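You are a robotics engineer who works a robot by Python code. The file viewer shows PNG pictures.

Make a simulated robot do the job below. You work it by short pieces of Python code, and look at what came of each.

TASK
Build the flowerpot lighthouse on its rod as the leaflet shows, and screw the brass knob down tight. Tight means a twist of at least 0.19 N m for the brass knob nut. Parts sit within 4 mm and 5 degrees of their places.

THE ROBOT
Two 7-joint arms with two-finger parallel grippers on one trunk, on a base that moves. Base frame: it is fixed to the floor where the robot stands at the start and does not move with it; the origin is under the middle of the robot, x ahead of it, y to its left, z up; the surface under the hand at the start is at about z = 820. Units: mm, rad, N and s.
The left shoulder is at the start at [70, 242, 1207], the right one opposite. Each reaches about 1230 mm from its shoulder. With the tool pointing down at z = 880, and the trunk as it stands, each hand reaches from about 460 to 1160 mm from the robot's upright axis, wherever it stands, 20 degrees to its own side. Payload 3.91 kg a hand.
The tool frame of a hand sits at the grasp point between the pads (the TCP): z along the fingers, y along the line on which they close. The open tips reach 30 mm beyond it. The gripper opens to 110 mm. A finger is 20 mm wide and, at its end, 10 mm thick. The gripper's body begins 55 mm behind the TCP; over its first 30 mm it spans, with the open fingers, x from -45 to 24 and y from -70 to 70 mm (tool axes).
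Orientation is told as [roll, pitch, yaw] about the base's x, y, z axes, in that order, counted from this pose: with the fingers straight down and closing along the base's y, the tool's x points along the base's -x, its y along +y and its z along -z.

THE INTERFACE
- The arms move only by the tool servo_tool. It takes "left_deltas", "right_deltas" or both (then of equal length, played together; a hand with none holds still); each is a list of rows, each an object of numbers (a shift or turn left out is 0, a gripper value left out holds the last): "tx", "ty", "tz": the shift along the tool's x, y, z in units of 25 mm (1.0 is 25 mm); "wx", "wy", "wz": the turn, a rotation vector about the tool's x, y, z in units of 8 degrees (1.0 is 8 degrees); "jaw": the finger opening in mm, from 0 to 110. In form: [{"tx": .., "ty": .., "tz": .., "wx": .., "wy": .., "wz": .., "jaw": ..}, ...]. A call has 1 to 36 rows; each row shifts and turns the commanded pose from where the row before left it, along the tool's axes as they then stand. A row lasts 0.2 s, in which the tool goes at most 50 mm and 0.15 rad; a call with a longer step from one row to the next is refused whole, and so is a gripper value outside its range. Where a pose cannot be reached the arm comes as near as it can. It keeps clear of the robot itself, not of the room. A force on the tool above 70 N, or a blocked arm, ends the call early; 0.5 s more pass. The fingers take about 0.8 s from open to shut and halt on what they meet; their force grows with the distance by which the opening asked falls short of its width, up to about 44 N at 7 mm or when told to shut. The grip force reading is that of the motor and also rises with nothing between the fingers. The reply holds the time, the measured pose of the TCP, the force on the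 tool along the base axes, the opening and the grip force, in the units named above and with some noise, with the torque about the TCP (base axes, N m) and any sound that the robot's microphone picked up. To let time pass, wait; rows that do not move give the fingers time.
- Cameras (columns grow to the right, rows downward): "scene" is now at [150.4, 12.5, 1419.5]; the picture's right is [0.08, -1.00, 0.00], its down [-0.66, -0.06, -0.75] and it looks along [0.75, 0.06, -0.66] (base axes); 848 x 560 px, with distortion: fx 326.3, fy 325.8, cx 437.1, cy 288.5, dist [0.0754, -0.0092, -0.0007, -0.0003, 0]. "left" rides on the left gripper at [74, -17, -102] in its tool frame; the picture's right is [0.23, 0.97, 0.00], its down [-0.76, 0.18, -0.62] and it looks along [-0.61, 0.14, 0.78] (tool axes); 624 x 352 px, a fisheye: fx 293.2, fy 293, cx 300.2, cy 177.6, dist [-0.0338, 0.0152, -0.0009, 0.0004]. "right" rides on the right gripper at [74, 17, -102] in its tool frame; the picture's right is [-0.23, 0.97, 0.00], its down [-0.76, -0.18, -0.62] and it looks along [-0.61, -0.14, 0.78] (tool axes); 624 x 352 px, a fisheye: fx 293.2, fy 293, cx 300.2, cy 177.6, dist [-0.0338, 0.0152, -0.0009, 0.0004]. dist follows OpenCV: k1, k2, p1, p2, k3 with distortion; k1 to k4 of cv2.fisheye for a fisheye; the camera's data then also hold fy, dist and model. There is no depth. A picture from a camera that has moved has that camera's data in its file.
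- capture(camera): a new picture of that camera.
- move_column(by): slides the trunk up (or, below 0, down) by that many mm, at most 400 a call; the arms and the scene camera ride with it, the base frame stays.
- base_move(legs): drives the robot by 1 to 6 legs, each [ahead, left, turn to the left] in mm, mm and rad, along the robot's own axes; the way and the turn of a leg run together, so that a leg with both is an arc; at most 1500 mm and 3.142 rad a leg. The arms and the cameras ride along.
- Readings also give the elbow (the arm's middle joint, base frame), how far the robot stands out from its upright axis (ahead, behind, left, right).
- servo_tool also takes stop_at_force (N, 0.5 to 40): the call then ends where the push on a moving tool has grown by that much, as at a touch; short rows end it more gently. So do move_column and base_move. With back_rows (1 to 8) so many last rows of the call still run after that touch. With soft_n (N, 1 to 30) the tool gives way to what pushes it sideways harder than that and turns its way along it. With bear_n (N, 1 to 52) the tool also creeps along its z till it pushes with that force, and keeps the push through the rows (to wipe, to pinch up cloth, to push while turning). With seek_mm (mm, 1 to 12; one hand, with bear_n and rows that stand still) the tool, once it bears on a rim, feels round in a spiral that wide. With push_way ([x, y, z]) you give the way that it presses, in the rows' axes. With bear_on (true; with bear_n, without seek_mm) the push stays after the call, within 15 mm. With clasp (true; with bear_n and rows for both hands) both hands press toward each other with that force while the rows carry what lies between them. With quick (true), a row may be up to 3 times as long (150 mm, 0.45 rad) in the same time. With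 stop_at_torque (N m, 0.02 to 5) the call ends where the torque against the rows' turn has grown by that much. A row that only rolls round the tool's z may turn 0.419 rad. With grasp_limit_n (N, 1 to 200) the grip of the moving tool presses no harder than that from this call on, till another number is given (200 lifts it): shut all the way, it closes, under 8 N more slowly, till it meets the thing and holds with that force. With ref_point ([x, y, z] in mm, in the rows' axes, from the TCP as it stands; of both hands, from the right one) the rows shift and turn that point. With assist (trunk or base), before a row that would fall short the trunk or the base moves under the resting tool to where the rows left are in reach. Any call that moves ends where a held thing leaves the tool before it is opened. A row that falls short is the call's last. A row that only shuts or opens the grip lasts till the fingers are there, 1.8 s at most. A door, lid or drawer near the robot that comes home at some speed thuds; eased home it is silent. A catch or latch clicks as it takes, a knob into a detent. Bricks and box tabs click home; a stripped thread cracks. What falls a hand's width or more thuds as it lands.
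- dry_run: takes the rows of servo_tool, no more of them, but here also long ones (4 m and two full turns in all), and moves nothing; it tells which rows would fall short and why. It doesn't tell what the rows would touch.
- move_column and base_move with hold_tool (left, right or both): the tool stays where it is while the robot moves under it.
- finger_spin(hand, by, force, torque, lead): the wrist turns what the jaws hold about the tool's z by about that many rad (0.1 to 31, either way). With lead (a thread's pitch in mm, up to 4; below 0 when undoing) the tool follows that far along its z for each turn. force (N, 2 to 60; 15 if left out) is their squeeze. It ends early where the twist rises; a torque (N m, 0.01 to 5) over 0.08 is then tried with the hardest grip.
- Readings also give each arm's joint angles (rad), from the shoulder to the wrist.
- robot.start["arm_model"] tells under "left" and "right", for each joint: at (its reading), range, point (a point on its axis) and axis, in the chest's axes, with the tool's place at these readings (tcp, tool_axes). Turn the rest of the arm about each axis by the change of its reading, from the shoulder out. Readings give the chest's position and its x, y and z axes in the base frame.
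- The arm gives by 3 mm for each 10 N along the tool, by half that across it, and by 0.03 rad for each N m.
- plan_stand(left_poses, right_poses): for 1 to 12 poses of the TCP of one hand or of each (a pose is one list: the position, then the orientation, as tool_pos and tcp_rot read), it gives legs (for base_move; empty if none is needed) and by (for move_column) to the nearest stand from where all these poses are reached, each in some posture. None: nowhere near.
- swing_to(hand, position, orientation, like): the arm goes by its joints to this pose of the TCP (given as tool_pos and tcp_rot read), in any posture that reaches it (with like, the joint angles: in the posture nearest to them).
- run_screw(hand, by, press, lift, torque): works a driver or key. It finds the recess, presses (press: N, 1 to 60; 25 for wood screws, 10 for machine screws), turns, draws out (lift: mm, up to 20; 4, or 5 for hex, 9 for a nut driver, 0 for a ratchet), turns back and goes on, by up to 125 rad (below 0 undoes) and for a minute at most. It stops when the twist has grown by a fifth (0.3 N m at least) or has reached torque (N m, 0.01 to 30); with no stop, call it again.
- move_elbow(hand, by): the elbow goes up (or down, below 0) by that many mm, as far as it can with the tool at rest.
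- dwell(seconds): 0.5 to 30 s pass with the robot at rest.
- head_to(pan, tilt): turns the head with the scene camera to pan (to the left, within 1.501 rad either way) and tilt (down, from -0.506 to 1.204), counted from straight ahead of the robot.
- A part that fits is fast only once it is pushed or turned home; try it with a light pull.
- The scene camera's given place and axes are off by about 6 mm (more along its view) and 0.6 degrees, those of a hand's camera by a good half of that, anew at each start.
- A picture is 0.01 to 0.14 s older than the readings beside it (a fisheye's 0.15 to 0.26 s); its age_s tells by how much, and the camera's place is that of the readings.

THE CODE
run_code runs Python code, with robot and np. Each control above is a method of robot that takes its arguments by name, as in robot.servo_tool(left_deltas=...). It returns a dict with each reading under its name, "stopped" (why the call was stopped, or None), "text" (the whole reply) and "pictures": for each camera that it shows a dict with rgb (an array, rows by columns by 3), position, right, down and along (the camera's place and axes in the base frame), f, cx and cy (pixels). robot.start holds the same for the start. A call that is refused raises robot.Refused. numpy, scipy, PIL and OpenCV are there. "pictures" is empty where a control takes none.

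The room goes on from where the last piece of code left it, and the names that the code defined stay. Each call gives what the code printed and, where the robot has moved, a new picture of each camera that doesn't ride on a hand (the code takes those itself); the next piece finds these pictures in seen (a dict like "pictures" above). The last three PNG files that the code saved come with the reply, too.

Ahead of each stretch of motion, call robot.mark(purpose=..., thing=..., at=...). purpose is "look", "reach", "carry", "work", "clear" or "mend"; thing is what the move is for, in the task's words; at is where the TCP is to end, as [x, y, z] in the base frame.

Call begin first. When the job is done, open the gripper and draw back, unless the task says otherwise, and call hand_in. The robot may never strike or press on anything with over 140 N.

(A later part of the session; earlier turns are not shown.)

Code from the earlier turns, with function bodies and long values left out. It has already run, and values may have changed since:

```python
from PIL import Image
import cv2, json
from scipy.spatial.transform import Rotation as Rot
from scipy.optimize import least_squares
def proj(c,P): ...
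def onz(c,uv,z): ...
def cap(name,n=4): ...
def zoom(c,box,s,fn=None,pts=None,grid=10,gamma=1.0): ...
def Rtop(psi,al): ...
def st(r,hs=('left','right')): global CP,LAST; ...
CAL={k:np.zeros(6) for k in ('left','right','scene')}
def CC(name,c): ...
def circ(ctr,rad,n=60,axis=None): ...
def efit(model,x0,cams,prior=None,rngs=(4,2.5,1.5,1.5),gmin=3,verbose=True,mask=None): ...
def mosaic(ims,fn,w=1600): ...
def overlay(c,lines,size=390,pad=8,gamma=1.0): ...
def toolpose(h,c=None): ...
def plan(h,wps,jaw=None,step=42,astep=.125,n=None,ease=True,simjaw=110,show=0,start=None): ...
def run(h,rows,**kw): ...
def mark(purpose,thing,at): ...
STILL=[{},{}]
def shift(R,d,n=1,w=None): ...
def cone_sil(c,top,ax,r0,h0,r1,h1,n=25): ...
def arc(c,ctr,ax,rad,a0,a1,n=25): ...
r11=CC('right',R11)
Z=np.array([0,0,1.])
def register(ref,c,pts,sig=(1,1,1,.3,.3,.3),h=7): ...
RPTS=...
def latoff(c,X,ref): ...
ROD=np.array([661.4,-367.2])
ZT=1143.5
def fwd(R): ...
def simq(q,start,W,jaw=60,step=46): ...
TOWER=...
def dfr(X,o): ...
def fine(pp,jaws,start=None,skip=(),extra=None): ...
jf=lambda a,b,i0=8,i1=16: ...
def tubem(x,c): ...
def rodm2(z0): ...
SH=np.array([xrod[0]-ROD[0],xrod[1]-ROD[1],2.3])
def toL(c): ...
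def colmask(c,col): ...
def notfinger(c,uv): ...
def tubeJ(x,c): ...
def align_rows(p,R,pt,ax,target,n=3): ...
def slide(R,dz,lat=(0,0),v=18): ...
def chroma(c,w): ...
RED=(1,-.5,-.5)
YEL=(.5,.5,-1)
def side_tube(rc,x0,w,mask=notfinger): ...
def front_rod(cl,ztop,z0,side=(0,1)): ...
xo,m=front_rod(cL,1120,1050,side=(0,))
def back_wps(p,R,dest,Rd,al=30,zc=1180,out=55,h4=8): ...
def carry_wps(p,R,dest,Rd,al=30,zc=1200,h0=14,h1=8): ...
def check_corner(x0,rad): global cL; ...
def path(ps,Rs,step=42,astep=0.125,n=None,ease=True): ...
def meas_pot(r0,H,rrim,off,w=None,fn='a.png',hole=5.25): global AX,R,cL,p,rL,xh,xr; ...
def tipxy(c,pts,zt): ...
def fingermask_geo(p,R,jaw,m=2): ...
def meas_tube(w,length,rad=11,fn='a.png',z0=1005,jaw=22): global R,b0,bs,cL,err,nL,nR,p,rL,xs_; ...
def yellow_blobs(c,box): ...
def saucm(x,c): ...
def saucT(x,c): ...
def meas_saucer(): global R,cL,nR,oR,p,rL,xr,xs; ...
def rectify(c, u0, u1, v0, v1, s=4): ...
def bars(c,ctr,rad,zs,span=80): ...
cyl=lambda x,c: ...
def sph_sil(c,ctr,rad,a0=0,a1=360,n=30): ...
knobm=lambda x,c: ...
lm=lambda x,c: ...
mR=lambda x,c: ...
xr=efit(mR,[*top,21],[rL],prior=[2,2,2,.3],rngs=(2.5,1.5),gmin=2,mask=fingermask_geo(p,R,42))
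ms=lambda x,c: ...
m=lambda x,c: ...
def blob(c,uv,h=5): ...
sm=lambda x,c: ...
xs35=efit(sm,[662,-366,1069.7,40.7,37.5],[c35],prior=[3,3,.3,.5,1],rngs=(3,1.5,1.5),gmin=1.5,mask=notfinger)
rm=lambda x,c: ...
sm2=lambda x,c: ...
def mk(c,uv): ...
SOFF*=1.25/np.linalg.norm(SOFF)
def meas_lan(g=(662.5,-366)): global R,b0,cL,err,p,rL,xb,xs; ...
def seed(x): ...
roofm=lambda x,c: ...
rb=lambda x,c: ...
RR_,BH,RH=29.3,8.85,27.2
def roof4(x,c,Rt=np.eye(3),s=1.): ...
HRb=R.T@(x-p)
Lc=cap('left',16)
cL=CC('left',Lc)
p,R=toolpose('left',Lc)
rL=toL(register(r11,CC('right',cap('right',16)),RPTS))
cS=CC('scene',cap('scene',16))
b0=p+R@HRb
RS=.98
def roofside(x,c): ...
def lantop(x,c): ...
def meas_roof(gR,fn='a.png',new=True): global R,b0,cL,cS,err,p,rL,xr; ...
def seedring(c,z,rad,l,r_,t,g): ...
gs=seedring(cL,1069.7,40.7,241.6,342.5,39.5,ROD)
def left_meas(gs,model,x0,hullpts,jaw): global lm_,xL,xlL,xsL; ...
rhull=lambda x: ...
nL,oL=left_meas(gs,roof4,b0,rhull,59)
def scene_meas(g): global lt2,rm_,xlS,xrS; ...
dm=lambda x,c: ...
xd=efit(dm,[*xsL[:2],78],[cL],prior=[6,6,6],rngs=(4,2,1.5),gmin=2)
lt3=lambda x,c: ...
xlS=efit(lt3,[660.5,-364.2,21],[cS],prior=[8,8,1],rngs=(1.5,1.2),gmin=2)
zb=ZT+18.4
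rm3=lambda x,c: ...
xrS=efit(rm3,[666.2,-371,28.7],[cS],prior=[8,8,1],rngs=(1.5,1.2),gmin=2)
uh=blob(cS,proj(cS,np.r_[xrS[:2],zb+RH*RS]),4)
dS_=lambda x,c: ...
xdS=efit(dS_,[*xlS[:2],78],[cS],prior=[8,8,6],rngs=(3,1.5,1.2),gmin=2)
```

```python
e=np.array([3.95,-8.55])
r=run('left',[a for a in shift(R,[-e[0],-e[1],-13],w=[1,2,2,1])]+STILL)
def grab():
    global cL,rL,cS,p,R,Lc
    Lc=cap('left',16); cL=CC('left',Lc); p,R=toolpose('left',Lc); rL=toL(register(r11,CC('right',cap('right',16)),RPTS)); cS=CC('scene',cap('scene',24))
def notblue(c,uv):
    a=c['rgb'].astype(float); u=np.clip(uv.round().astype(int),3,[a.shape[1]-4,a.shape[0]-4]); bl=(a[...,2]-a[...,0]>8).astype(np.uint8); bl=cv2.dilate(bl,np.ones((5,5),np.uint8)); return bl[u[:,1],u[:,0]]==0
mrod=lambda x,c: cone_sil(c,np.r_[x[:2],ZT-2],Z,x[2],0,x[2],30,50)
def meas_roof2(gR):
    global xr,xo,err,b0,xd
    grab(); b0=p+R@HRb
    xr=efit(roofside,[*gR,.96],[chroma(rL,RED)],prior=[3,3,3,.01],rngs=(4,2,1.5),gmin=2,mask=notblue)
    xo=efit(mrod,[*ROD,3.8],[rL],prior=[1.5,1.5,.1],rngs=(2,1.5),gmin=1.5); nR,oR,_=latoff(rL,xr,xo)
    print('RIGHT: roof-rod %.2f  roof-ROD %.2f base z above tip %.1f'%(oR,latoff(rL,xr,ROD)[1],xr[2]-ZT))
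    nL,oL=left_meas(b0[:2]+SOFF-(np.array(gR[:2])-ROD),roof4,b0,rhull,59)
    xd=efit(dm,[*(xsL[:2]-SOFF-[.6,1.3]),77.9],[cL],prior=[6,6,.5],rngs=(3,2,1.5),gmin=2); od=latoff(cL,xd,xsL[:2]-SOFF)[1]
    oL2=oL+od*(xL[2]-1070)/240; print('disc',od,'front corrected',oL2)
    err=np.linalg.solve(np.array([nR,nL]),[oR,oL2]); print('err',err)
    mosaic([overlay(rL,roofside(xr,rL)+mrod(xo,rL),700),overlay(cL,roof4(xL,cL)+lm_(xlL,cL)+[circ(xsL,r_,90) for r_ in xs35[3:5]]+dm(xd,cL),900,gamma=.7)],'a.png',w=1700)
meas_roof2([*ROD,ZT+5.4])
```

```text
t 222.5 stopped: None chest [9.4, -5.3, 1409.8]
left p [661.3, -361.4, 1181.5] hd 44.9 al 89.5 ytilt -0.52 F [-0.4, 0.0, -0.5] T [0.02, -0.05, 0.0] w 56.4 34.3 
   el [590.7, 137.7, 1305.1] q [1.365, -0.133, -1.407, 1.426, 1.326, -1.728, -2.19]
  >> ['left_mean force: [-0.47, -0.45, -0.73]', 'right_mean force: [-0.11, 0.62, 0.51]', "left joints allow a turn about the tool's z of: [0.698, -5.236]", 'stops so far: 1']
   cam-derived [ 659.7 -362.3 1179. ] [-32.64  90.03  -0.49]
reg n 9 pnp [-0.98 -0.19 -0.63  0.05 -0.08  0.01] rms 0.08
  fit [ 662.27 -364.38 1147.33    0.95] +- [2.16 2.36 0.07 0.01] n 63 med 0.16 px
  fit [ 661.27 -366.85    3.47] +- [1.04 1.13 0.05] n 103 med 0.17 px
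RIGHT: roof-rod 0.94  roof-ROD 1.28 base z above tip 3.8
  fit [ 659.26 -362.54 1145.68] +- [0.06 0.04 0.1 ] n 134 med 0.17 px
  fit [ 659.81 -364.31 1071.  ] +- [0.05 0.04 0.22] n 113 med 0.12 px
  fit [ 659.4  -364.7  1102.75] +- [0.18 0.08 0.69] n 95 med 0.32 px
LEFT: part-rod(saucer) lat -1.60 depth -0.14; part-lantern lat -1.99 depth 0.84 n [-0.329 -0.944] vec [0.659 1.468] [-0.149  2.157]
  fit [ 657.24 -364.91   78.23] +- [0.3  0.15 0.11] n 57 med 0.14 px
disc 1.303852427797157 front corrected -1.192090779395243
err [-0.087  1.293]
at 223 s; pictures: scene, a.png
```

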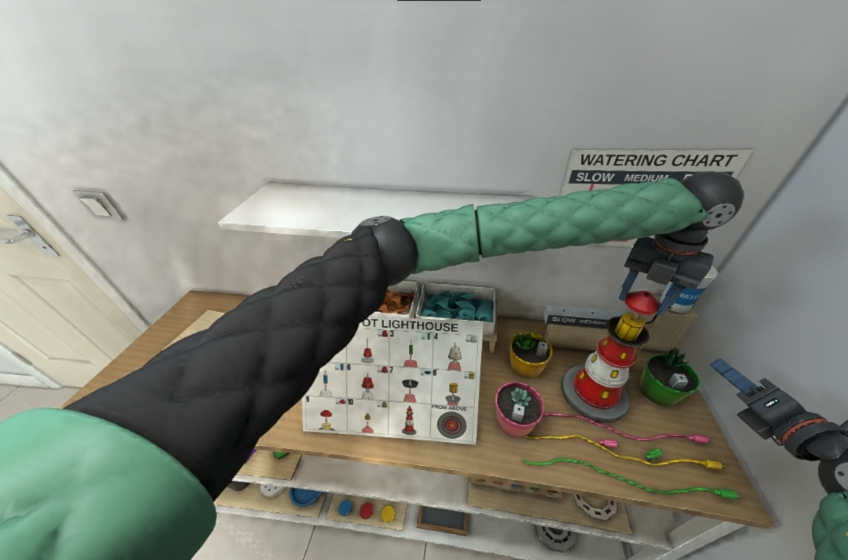

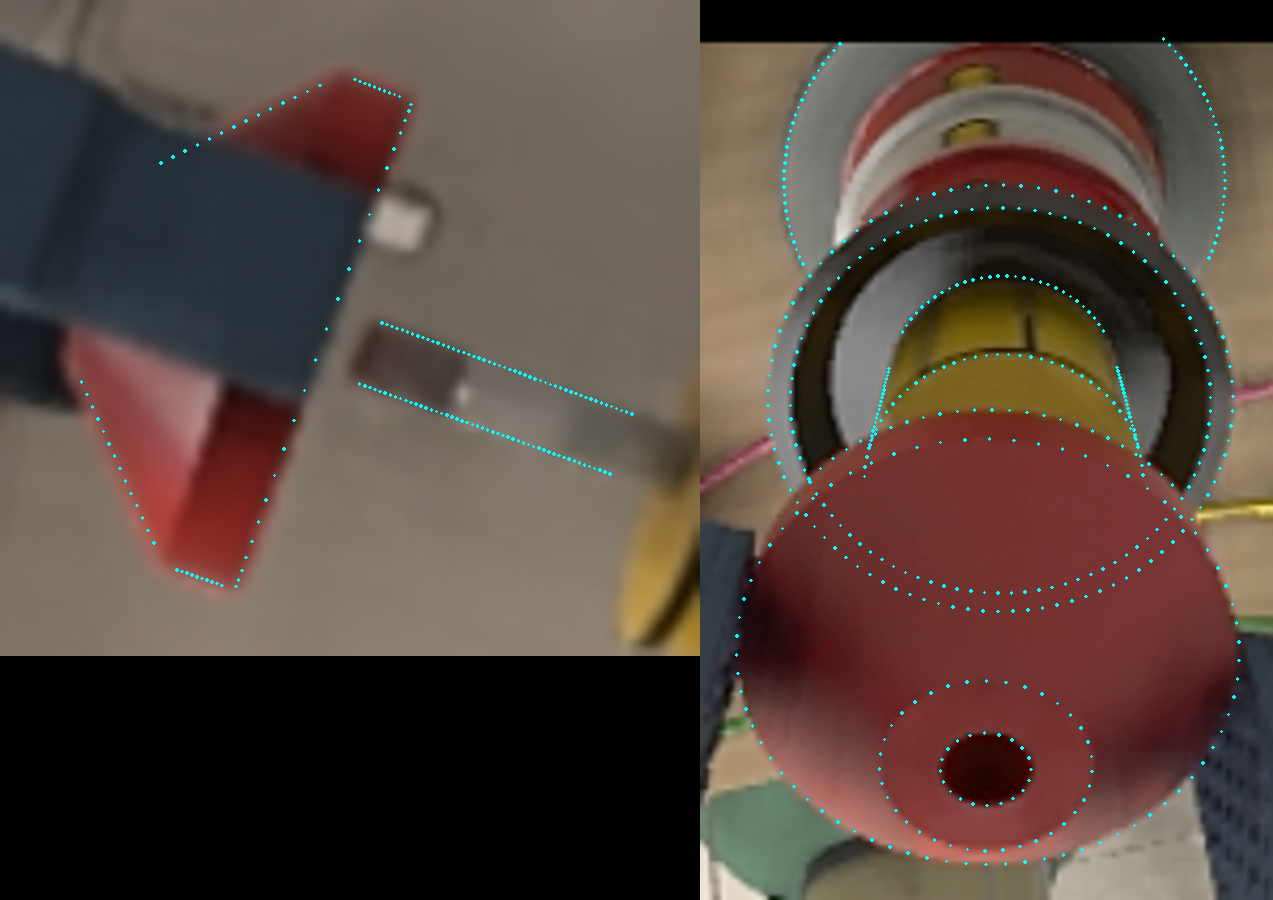

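```python
r=run('left',shift(R,[0,-1.5,-1.2])+shift(R,[0,0,-2])+shift(R,[0,0,-18],5),stop_at_force=3.5)
p,R=toolpose('left'); print('base below tip',ZT-(p+R@HRb)[2]-1.6)
grab(); u=proj(rL,np.r_[ROD,ZT]).astype(int)
mosaic([zoom(rL,(u[0]-50,u[1]-45,u[0]+60,u[1]+50),7),zoom(cL,(220,10,380,210),3.8,gamma=.7)],'a.png')
```

```text
t 223.9 stopped: stopped in row 5 (left hand): the force on the tool changed by as much as was asked; the commanded pose now lies on the row's line, as far along as the tool got chest [9.3, -5.5, 1409.8]
left p [661.1, -362.9, 1173.4] hd 27.7 al 89.5 ytilt -0.40 F [-0.5, -1.3, 1.0] T [-0.05, 0.01, -0.04] w 56.4 33.8 
   el [591.6, 135.9, 1302.6] q [1.36, -0.133, -1.41, 1.426, 1.319, -1.721, -2.19]
  >> ["left joints allow a turn about the tool's z of: [0.698, -5.236]", 'stops so far: 1']
   cam-derived [ 659.8 -363.6 1173.6] [-32.77  89.88  -0.36]
base below tip 1.5516151858825196
reg n 9 pnp [-0.56 -0.37 -0.69  0.07 -0.07  0.02] rms 0.08
at 224 s; pictures: scene, a.png
```

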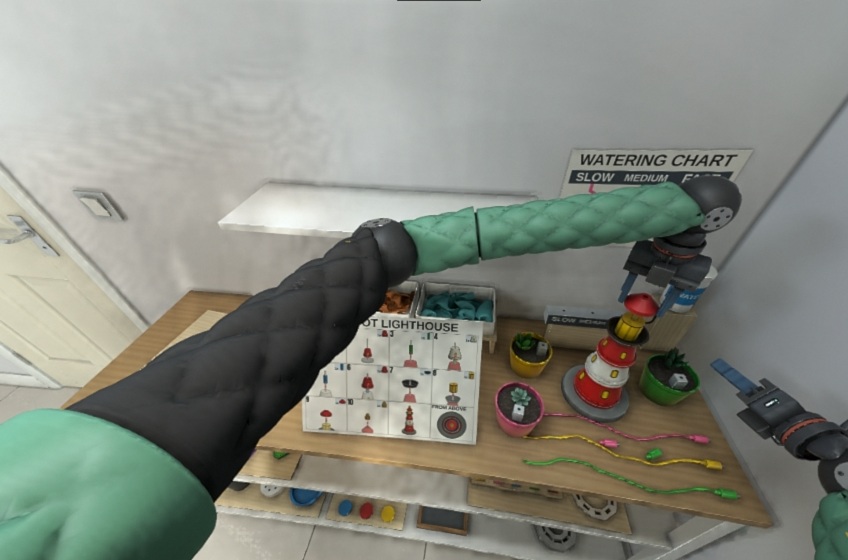

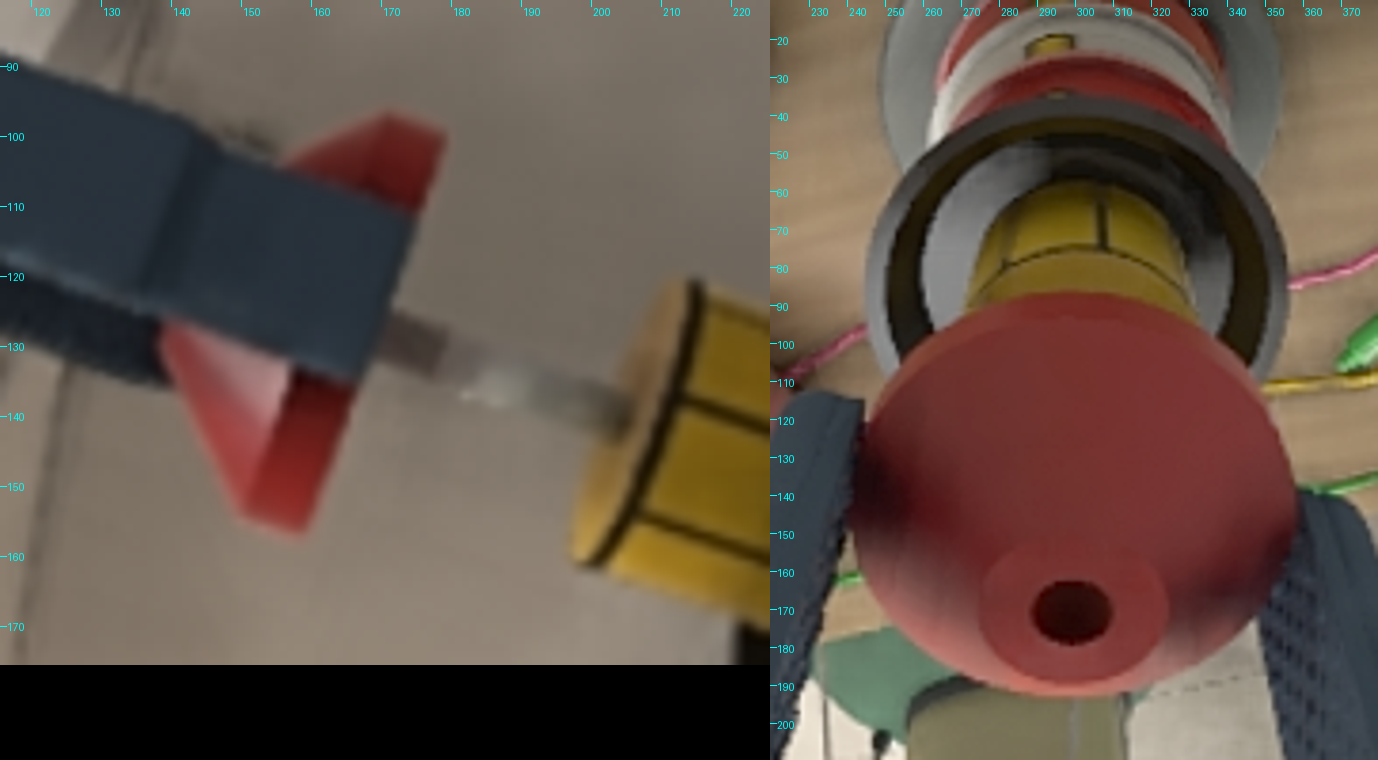

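```python
r=robot.dwell(seconds=0.8); st(r,['left'])
meas_roof2([*ROD,ZT-2.5])
lt3=lambda x,c:[circ(np.r_[x[:2],1103.5],x[2],40)]+cone_sil(c,np.r_[x[:2],1103.5],Z,x[2],3,x[2],30,14)
print('in tool',R.T@(xL-p))
```

```text
t 224.7 stopped: None chest [9.2, -5.5, 1409.8]
left p [661.2, -362.8, 1173.5] hd 41.5 al 89.6 ytilt -0.40 F [-0.3, -1.6, 1.0] T [-0.03, 0.02, -0.02] w 56.4 33.8 
   el [591.6, 135.9, 1302.6] q [1.36, -0.133, -1.41, 1.424, 1.321, -1.723, -2.19]
  >> ['left_mean force: [-0.36, -1.68, 0.49]', 'right_mean force: [0.11, 0.06, -0.21]', 'stops so far: 1']
reg n 9 pnp [-0.89 -0.24 -0.71  0.04 -0.09  0.01] rms 0.08
  fit [ 662.2  -364.53 1141.8     0.95] +- [2.03 2.21 0.11 0.01] n 62 med 0.14 px
  fit [ 661.33 -366.9     3.49] +- [1.03 1.12 0.05] n 103 med 0.18 px
RIGHT: roof-rod 0.97  roof-ROD 1.23 base z above tip -1.7
  fit [ 659.42 -363.79 1140.45] +- [0.06 0.04 0.1 ] n 133 med 0.17 px
  fit [ 660.77 -365.04 1071.56] +- [0.05 0.04 0.21] n 113 med 0.12 px
  fit [ 660.09 -365.17 1102.36] +- [0.19 0.1  0.71] n 87 med 0.29 px
LEFT: part-rod(saucer) lat -0.84 depth 0.45; part-lantern lat -1.07 depth 1.09 n [-0.337 -0.941] vec [-0.141  0.945] [-0.672  1.374]
  fit [ 659.1  -366.09   78.06] +- [0.3  0.15 0.12] n 57 med 0.17 px
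disc 1.4221531636428355 front corrected -0.4250278028077311
err [-0.68   0.695]
in tool [-0.253  0.693 33.317]
at 225 s; pictures: scene, a.png
```

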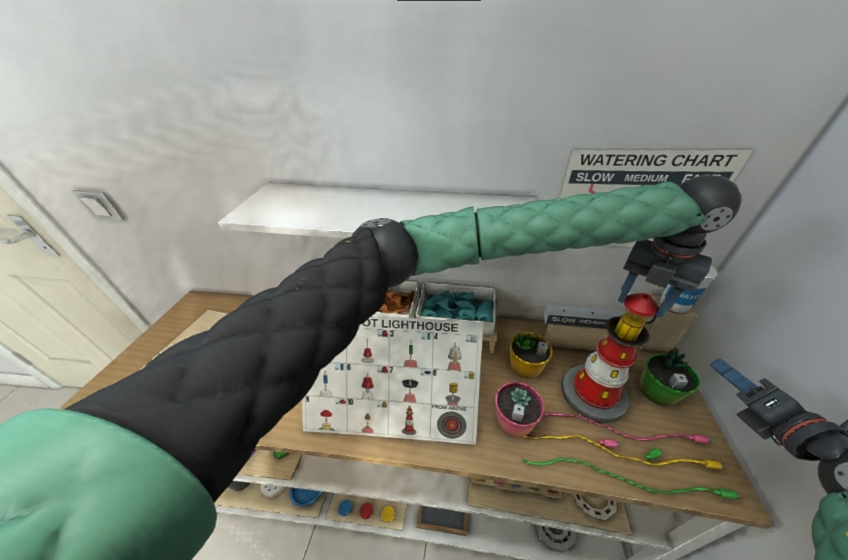

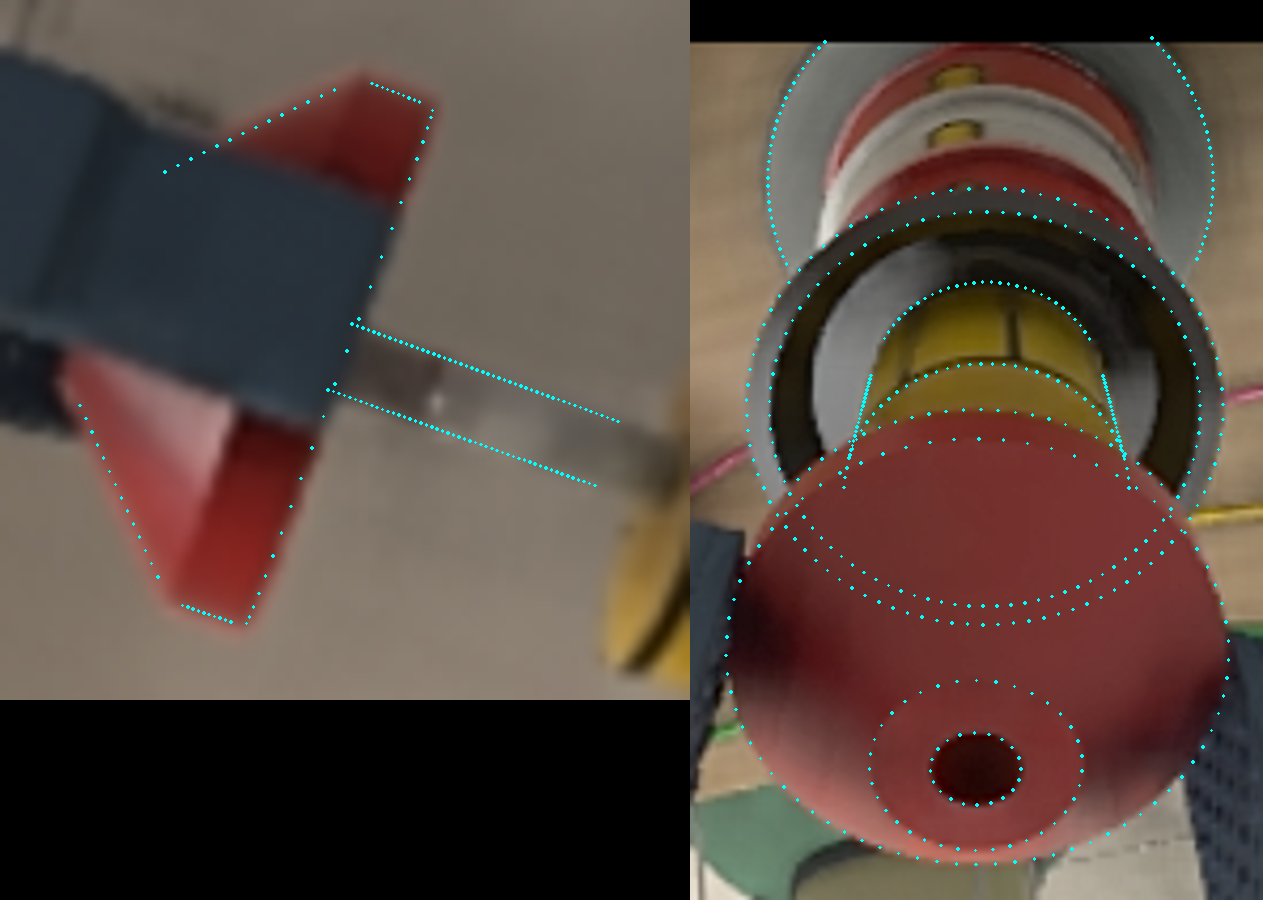

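```python
r=run('left',shift(R,[.1,-1.3,-.5])+shift(R,[0,-.2,-2.5])+shift(R,[0,0,-24],6),stop_at_force=5)
p,R=toolpose('left'); print('base z',(p+R@HRb)[2]+1.4)
```

```text
t 226.5 stopped: stopped in row 6 (left hand): the force on the tool changed by as much as was asked; the commanded pose now lies on the row's line, as far along as the tool got chest [9.2, -5.3, 1409.8]
left p [660.4, -363.9, 1162.2] hd 91.1 al 89.6 ytilt -0.34 F [-0.6, 0.1, 0.4] T [0.0, 0.02, 0.01] w 56.4 35.1 
   el [590.2, 129.7, 1293.4] q [1.347, -0.136, -1.419, 1.414, 1.312, -1.712, -2.197]
  >> ["left joints allow a turn about the tool's z of: [0.698, -5.236]", 'stops so far: 1']
   cam-derived [ 658.3 -366.  1160.2] [-32.74  90.18  -0.33]
base z 1128.3435286152737
at 227 s; pictures: scene
```

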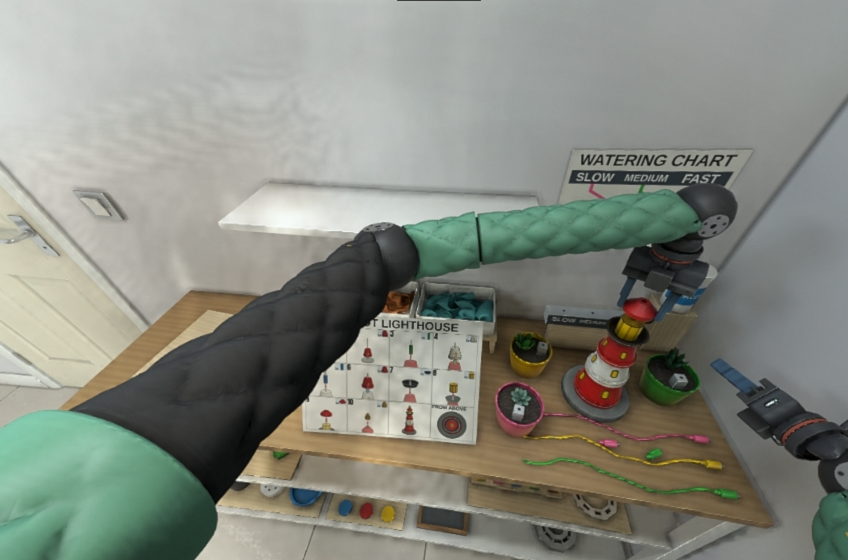

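```python
r=robot.dwell(seconds=0.6); st(r,['left'])
mrod=lambda x,c: cone_sil(c,np.r_[x[:2],1126],Z,x[2],0,x[2],15,30)
meas_roof2([*ROD,ZT-14])
```

```text
t 227.1 stopped: None chest [9.3, -5.3, 1409.8]
left p [660.5, -363.9, 1162.3] hd 91.1 al 89.6 ytilt -0.34 F [-0.8, 0.6, 0.5] T [-0.02, 0.0, -0.01] w 56.4 34.1 
   el [590.2, 129.7, 1293.4] q [1.347, -0.136, -1.419, 1.414, 1.312, -1.714, -2.197]
  >> ['left_mean force: [-0.65, -0.18, 0.19]', 'right_mean force: [0.04, 0.01, -0.13]', 'stops so far: 1']
reg n 9 pnp [-0.9  -0.34 -0.77  0.04 -0.09  0.02] rms 0.09
  fit [ 662.82 -365.97 1129.48    0.95] +- [1.76 1.9  0.2  0.01] n 62 med 0.16 px
  fit [ 661.33 -366.9     3.49] +- [1.03 1.12 0.05] n 63 med 0.14 px
RIGHT: roof-rod -0.46  roof-ROD -0.21 base z above tip -14.0
  fit [ 657.88 -366.16 1126.97] +- [0.07 0.04 0.1 ] n 134 med 0.18 px
  fit [ 658.8  -365.54 1069.98] +- [0.05 0.04 0.21] n 107 med 0.12 px
  fit [ 658.46 -365.82 1104.19] +- [0.16 0.09 0.64] n 44 med 0.22 px
LEFT: part-rod(saucer) lat 0.76 depth -0.61; part-lantern lat 0.52 depth 0.42 n [-0.357 -0.934] vec [ 0.296 -0.926] [-0.579 -0.339]
  fit [ 656.68 -366.45   78.01] +- [0.26 0.13 0.09] n 57 med 0.09 px
disc 1.4545567474908039 front corrected 1.1044736357946703
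err [-0.344 -1.051]
at 227 s; pictures: scene, a.png
```

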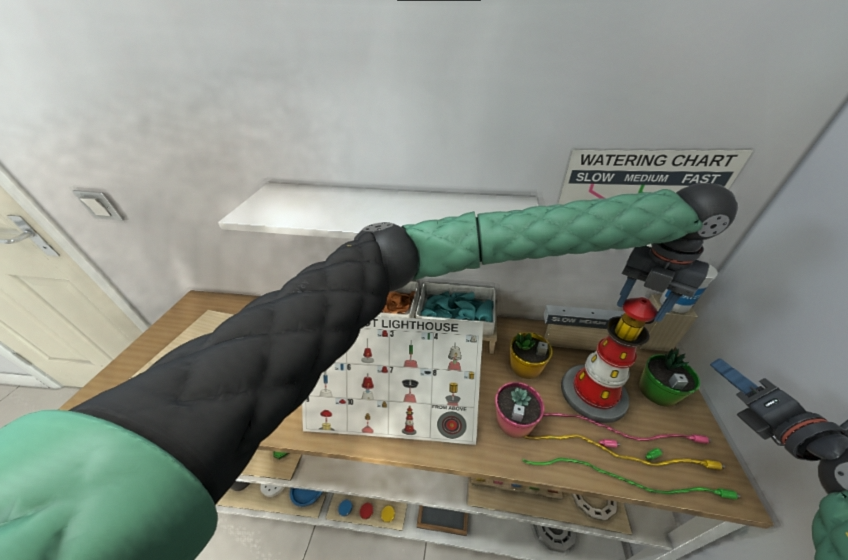

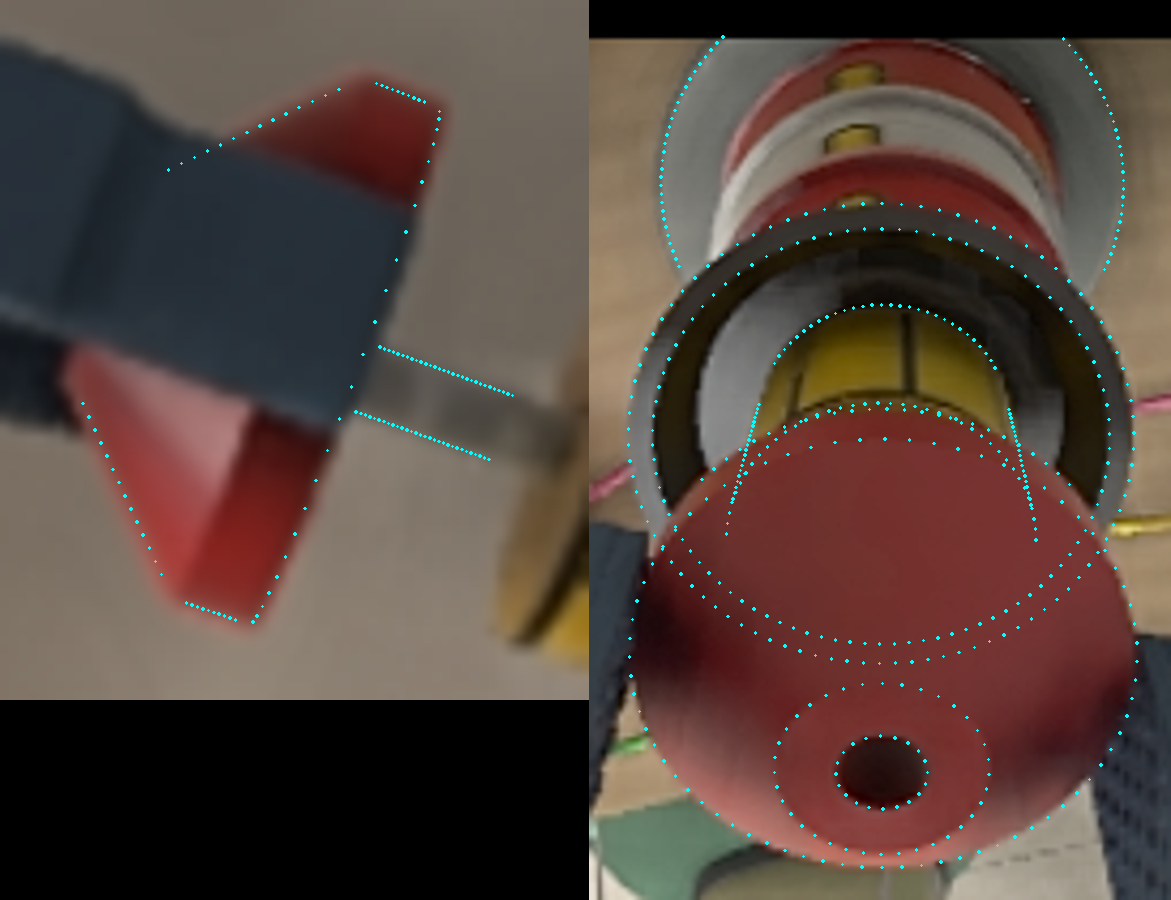

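```python
r=run('left',shift(R,[-.2,.5,-1])+shift(R,[0,0,-32],8),stop_at_force=8)
grab(); print('base z',(p+R@HRb)[2]+2); u=proj(rL,np.r_[ROD,ZT]).astype(int)
mosaic([zoom(rL,(u[0]-30,u[1]-35,u[0]+80,u[1]+60),7),zoom(cL,(220,30,380,220),3.8,gamma=.7)],'a.png')
```

```text
t 229.6 stopped: stopped in row 9 (left hand): the force on the tool changed by as much as was asked; the commanded pose now lies on the row's line, as far along as the tool got chest [9.3, -5.8, 1409.7]
left p [661.8, -362.6, 1135.7] hd 0.0 al 90.0 ytilt 0.00 F [-0.4, -3.0, 1.2] T [-0.03, -0.01, 0.0] w 56.4 34.2 
   el [586.1, 137.0, 1283.4] q [1.319, -0.129, -1.436, 1.414, 1.29, -1.686, -2.204]
  >> ["left joints allow a turn about the tool's z of: [0.698, -5.411]", 'stops so far: 1']
   cam-derived [ 659.  -364.2 1134.6] [-32.74  90.02  -0.01]
reg n 8 pnp [-0.6  -0.34 -0.21  0.04 -0.09  0.04] rms 0.11
base z 1103.3366432687121
at 230 s; pictures: scene, a.png
```

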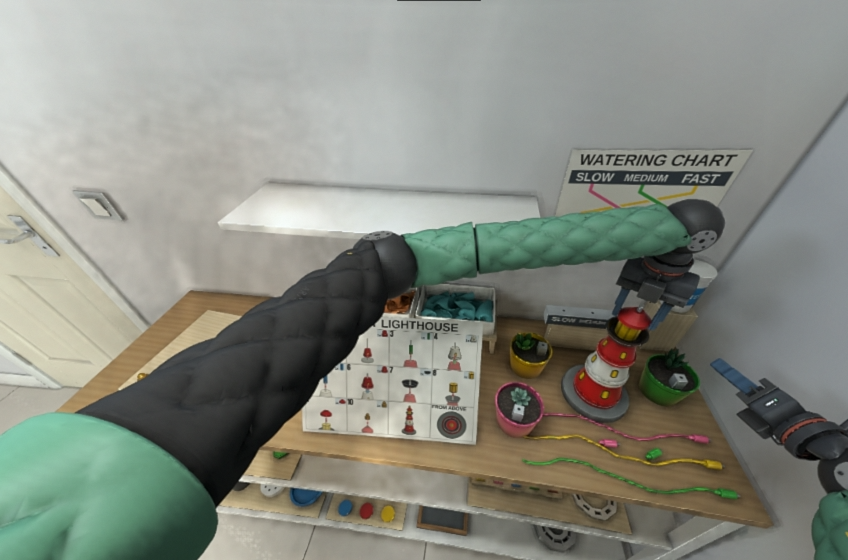

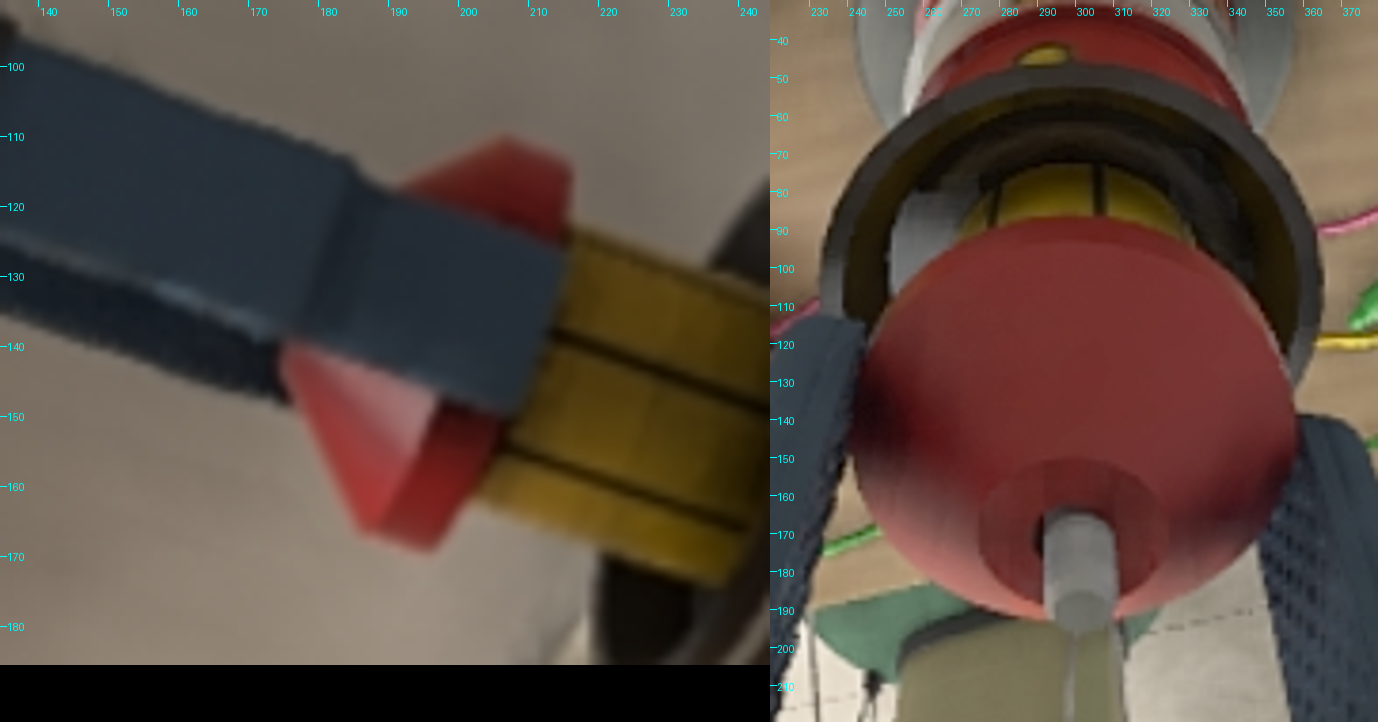

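```python
cSeat=cL; rSeat=rL; pSeat,RSeat=p.copy(),R.copy()
fm=fingermask_geo(p,R,58)
RS=.976
roofT=lambda x,c:[arc(c,np.array(x[:3]),Z,RR_*RS,-45,45),arc(c,np.array(x[:3])+BH*RS*Z,Z,RR_*RS,-160,160,70),arc(c,np.array(x[:3])+RH*RS*Z,Z,11.05*RS,-140,140,36)]
xT=efit(roofT,p+R@np.array([1.6,.2,30]),[cL],prior=[3,3,3],rngs=(2,1.2,1.2),gmin=1.5,mask=fm); print('roof in tool',R.T@(xT-p))
zt0=xT[2]+RH*RS
tipm=lambda x,c:[circ(np.r_[x[:2],zt0+x[2]],x[3],24)]+cone_sil(c,np.r_[x[:2],zt0+x[2]],Z,x[3],1,x[3],x[2]-1,14)
g=onz(cL,(301.5,190.3),zt0+13.3)
xtip=efit(tipm,[g[0],g[1],13.3,3.7],[cL],prior=[2,2,.3,.5],rngs=(2,1.2,1.2),gmin=1); print('tip in tool',R.T@(np.r_[xtip[:2],zt0+xtip[2]]-p),'roof-rod',xT[:2]-xtip[:2])
xs_=efit(lambda x,c:[arc(c,np.r_[x[:2],x[2]],Z,r_,-100,100,60) for r_ in xs35[3:5]],[*(xT[:2]),xT[2]-33.5],[cL],prior=[5,5,3],rngs=(3,1.5,1.2),gmin=2,mask=fm); print('saucer-rod',xs_[:2]-xtip[:2])
mosaic([overlay(cL,roofT(xT,cL)+[arc(cL,xs_,Z,r_,-100,100,60) for r_ in xs35[3:5]],750,gamma=.7),overlay(cL,tipm(xtip,cL),600,pad=14,gamma=.7)],'a.png')
def Rv_(hd,tilt=0,phi=0):
    ph=np.radians(phi); return Rot.from_rotvec(np.radians(tilt)*np.array([np.sin(ph),-np.cos(ph),0])).as_matrix()@Rtop(hd,90)
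print(Rv_(0,10,0)[:,2])
TOWER['t_roof']=(*ROD,1103,29,1130.5,11)
f=fwd(Rtop(-33,30)); Rk=Rtop(137,90); preK=np.r_[626,832.5,905]
W3=[(p+[0,0,28]-f*12,R),((618,-290,1190),Rv_(-18,6,-50)),((595,-80,1192),Rv_(15,13,-40)),((590,200,1185),Rv_(58,14,-25)),((590,470,1160),Rv_(98,9,-10)),((612,730,1030),Rv_(128,2,0)),(preK,Rk)]
rows=plan('left',W3,jaw=jf(76,50,8,18),step=46,astep=.135,simjaw=76,show=3); print(len(rows))
fine(plan.pp,[r_['jaw'] for r_ in rows],start=(p,R))
gK=np.r_[626,832.5,859]; q2=simq(plan.Q[-1],(preK,Rk),[(gK,Rk)],jaw=40); dK=np.r_[ROD,1193]
W4=[(gK+[0,0,55],Rk),((612,720,1050),Rv_(137,2,0)),((592,470,1170),Rv_(137,9,-10)),((590,200,1192),Rv_(137,14,-25)),((595,-60,1200),Rv_(137,13,-40)),((622,-270,1203),Rv_(137,5,-50)),(dK,Rk)]
q3=simq(q2,(gK,Rk),W4,jaw=26)
```

```text
fit [ 660.23 -365.21 1104.38] +- [0.06 0.04 0.11] n 115 med 0.14 px
roof in tool [ 1.591  0.217 30.245]
  fit [ 661.37 -366.48   13.29    3.89] +- [0.26 0.09 0.3  0.03] n 55 med 0.20 px
tip in tool [ 3.225  0.664 -9.589] roof-rod [-1.142  1.276]
  fit [ 659.96 -364.77 1070.32] +- [0.04 0.03 0.18] n 115 med 0.10 px
saucer-rod [-1.409  1.711]
[ 0.174  0.    -0.985]
0 [ 656. -363. 1145.] [ 586.  126. 1287.] [ 1.33 -0.13 -1.43  1.43  1.3  -1.7  -2.19] [ 28. 120. 235.  65. 288. 220.]
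3 [ 621. -301. 1189.] [ 595.  197. 1285.] [ 1.32  0.   -1.37  1.69  1.28 -1.72 -1.88] [ 45. 116. 294.  60. 330. 231.]
6 [ 602. -185. 1192.] [ 582.  318. 1257.] [ 1.26  0.23 -1.32  1.97  1.19 -1.72 -1.48] [128.  94. 408.  70. 329. 225.]
9 [ 594.  -49. 1192.] [ 535.  451. 1239.] [ 1.19  0.48 -1.24  2.18  1.18 -1.74 -1.23] [259.  92. 545.  88. 323. 239.]
12 [ 591.   87. 1189.] [ 451.  577. 1240.] [ 1.11  0.75 -1.14  2.31  1.19 -1.71 -1.02] [401.  86. 686. 108. 322. 281.]
15 [ 590.  224. 1184.] [ 338.  681. 1268.] [ 1.02  1.03 -1.03  2.35  1.23 -1.64 -0.87] [539.  79. 832.  98. 317. 376.]
18 [ 590.  360. 1174.] [ 223.  745. 1323.] [ 0.93  1.3  -0.96  2.3   1.31 -1.52 -0.76] [681.  66. 888.  86. 308. 497.]
21 [ 590.  495. 1155.] [ 138.  769. 1379.] [ 0.86  1.49 -0.96  2.17  1.4  -1.4  -0.7 ] [813. 132. 892.  78. 292. 605.]
24 [ 599.  621. 1104.] [ 110.  773. 1398.] [ 0.8   1.56 -1.01  1.96  1.45 -1.31 -0.69] [856. 222. 892. 100. 243. 694.]
27 [ 612.  733. 1028.] [ 123.  771. 1379.] [ 0.75  1.52 -1.06  1.69  1.48 -1.24 -0.73] [854. 297. 892. 172. 169. 690.]
30 [623. 814. 934.] [ 157.  762. 1332.] [ 0.7   1.41 -1.1   1.41  1.5  -1.16 -0.8 ] [846. 366. 891. 247.  76. 679.]
32 [626. 832. 905.] [ 170.  756. 1314.] [ 0.69  1.37 -1.11  1.33  1.51 -1.14 -0.82] [842. 383. 890. 270.  48. 675.]
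left min clear [rod leaf wall shelf table pink] [ 28.  66. 235.  59.  48. 220.] limit margin [1.63 0.27 1.14 0.16 1.36 0.27 0.81]
33
fine {'knob': 22.9, 'rod': 31.2, 't_small': 56.7, 't_saucer': 38.5, 't_lantern': 16.1, 't_roof': 11.4, 'board': 51.5, 'shelf': 53.9}
4 rows; elbow [ 182.  749. 1291.] [ 0.66  1.33 -1.13  1.27  1.51 -1.08 -0.85] [839. 385. 888. 276.  -0. 670.] right 435 lim [1.81 1.2  1.44 1.2  1.35 0.88 2.16] q2max 1.37 q6min 1.08
33 rows; elbow [ 572.  104. 1256.] [ 1.25 -0.17 -1.25  1.41  1.18 -1.87  0.73] [ 12.  58. 225.  65.  11. 238.] right 124 lim [1.72 0.23 1.31 0.16 1.34 0.12 2.16] q2max 1.56 q6min 1.09
at 230 s; pictures: a.png
```

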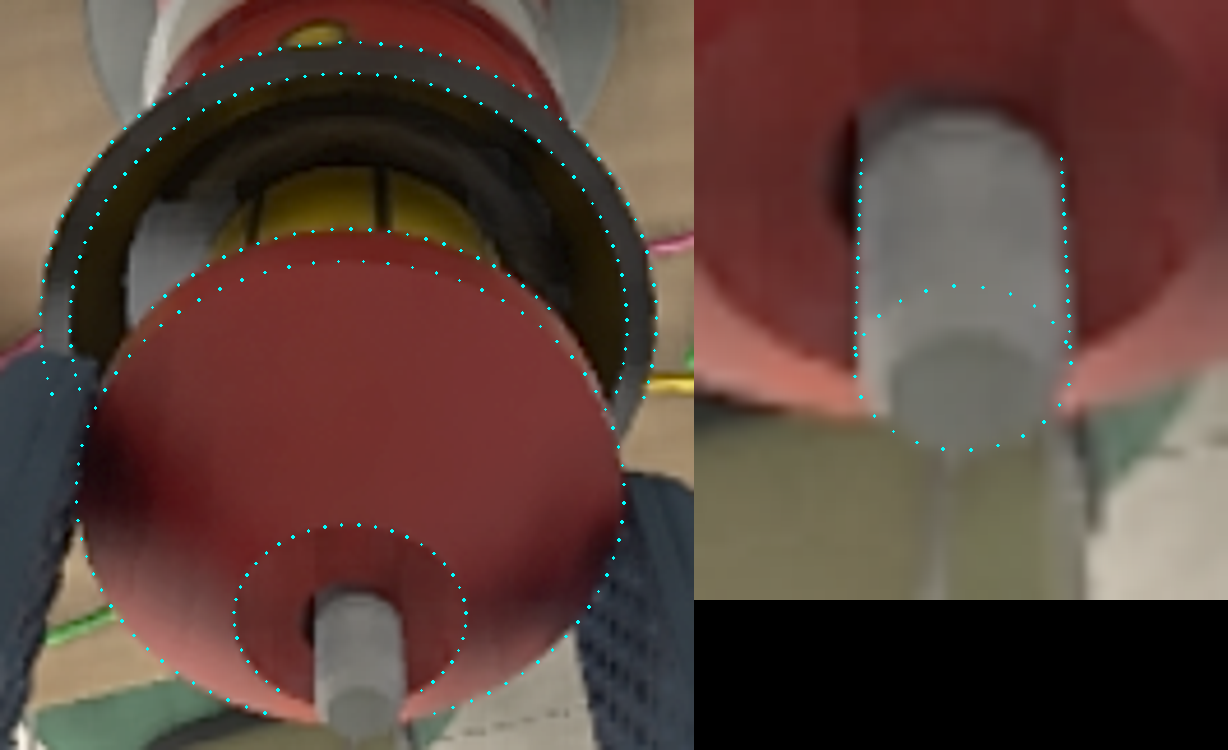

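```python
mark('clear','red roof',p)
r=run('left',[dict(jaw=76)],grasp_limit_n=200)
Lc=cap('left',12); cSeat2=CC('left',Lc); rSeat2=toL(register(r11,CC('right',cap('right',12)),RPTS))
p,R=toolpose('left',Lc); W3[0]=(p+[0,0,28]-f*12,R)
rows=plan('left',W3,jaw=jf(76,50,8,18),step=46,astep=.135,simjaw=76)
mark('reach','brass knob',preK)
r=run('left',rows+STILL)
Lc=cap('left',16); cL=CC('left',Lc); p,R=toolpose('left',Lc); cKnob=cL
u=proj(cL,np.r_[626,832.5,838]).astype(int)
mosaic([Image.fromarray(Lc['rgb']).resize((780,440),Image.BICUBIC),zoom(cL,(u[0]-40,u[1]-40,u[0]+40,u[1]+40),10)],'a.png')
```

```text
t 230.5 stopped: None chest [9.5, -5.0, 1409.8]
left p [661.0, -362.1, 1134.6] hd 102.2 al 89.6 ytilt -0.29 F [0.3, 0.6, 0.0] T [0.0, 0.04, -0.04] w 76.5 0.1 
   el [586.2, 135.4, 1281.9] q [1.321, -0.133, -1.438, 1.408, 1.292, -1.695, -2.204]
  >> ['left_mean force: [-0.22, -1.78, 0.43]', 'right_mean force: [0.14, -0.19, 0.36]', "left joints allow a turn about the tool's z of: [0.698, -5.411]", 'stops so far: 1']
   cam-derived [ 659.3 -361.9 1135.6] [-32.79  90.47  -0.37]
reg n 9 pnp [-0.95 -0.13 -0.72  0.07 -0.04 -0.01] rms 0.12
left min clear [rod leaf wall shelf table pink] [ 31.  67. 237.  59.  49. 221.] limit margin [1.62 0.27 1.14 0.17 1.35 0.26 0.81]
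t 238.4 stopped: None chest [6.7, 3.9, 1412.3]
left p [632.3, 831.0, 900.8] hd -16.5 al 89.9 ytilt 0.06 F [-0.3, -0.3, 0.9] T [0.0, -0.02, 0.0] w 50.2 0.0 
   el [175.6, 765.7, 1304.8] q [0.654, 1.347, -1.059, 1.318, 1.487, -1.141, -0.815]
  >> ['left_mean force: [-0.04, 0.06, 0.23]', 'right_mean force: [0.09, -0.1, -0.15]', "left joints allow a turn about the tool's z of: [2.094, -3.84]", 'stops so far: 1']
   cam-derived [632.4 830.6 899.8] [136.77  90.29   0.04]
at 238 s; pictures: scene, a.png
```

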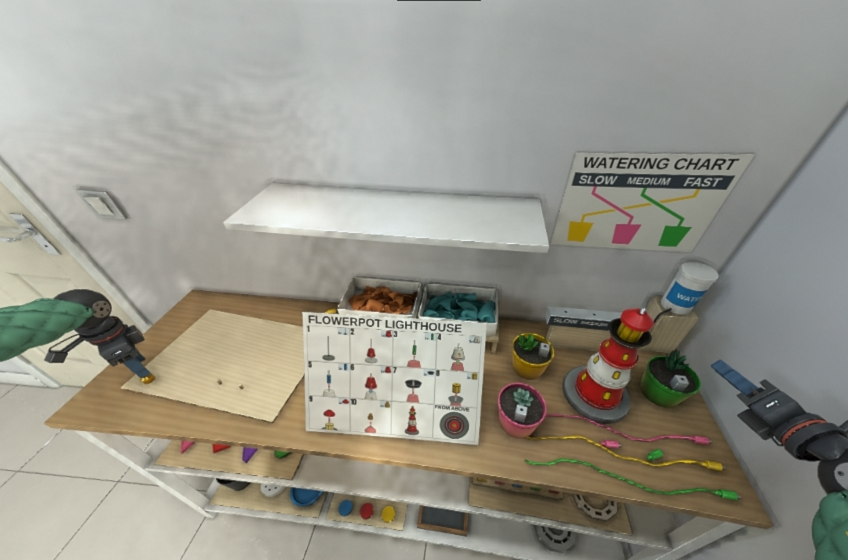

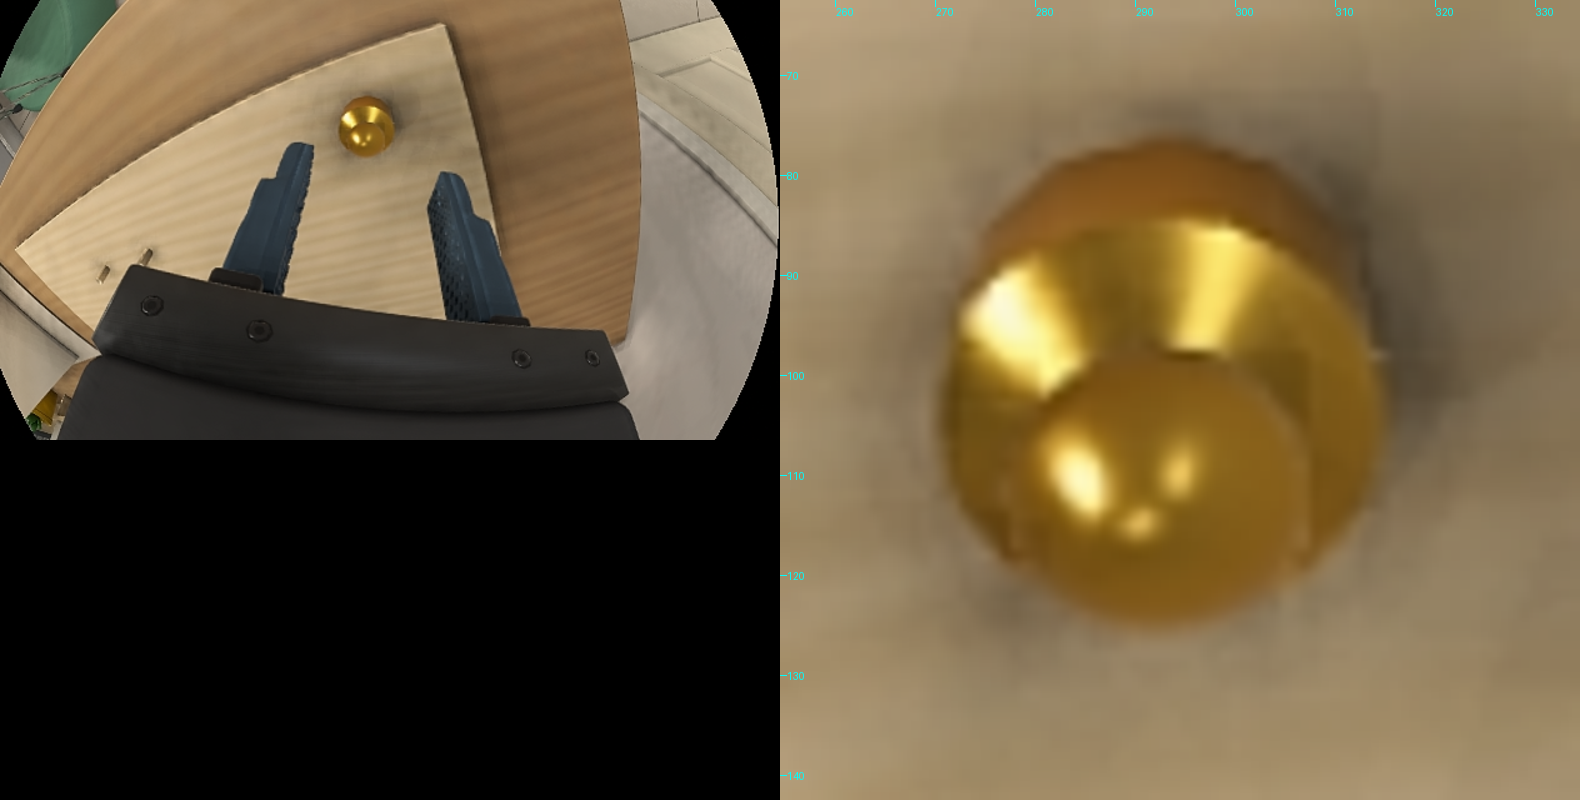

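```python
def knobT(x,c,r=None):
    b=np.array(x[:3]); r,h,hb,rb=x[3:7]
    return [arc(c,b,Z,r,-62,62,30),arc(c,b+h*Z,Z,r,-135,135,60),sph_sil(c,b+hb*Z,rb,-55,55,20)]
def seedk(x):
    A=proj(cL,circ([x[0],x[1],826.9+x[3]],x[2],360)); B=proj(cL,circ([x[0],x[1],826.9],x[2],360)); C=proj(cL,sph_sil(cL,np.array([x[0],x[1],826.9+x[4]]),x[5],0,360,200))
    return np.r_[A[:,1].min()-84.2,A[:,0].min()-270.5,A[:,0].max()-315,B[:,1].min()-76.2,C[:,1].max()-125.3,C[:,1].min()-97.3]
s=least_squares(seedk,[626,832,13,14,23,8.4]); print(s.x,s.fun.round(2))
xk=efit(knobT,[*s.x[:2],826.9,*s.x[2:]],[cL],prior=[3,3,.05,1,2,2,1],rngs=(1.5,1.2,1.2),gmin=2)
print('in tool',R.T@(xk[:3]-p))
overlay(cL,knobT(xk,cL),800,pad=5).save('a.png')
```

```text
[624.504 831.481  12.854  14.043  22.814   7.804] [-0.  0.  0.  0. -0. -0.]
  fit [624.6  831.34 826.9   12.87  13.92  18.38   9.77] +- [0.07 0.05 0.05 0.04 0.2  1.64 0.73] n 117 med 0.13 px
in tool [ 6.596 -4.872 72.854]
at 238 s; pictures: a.png
```

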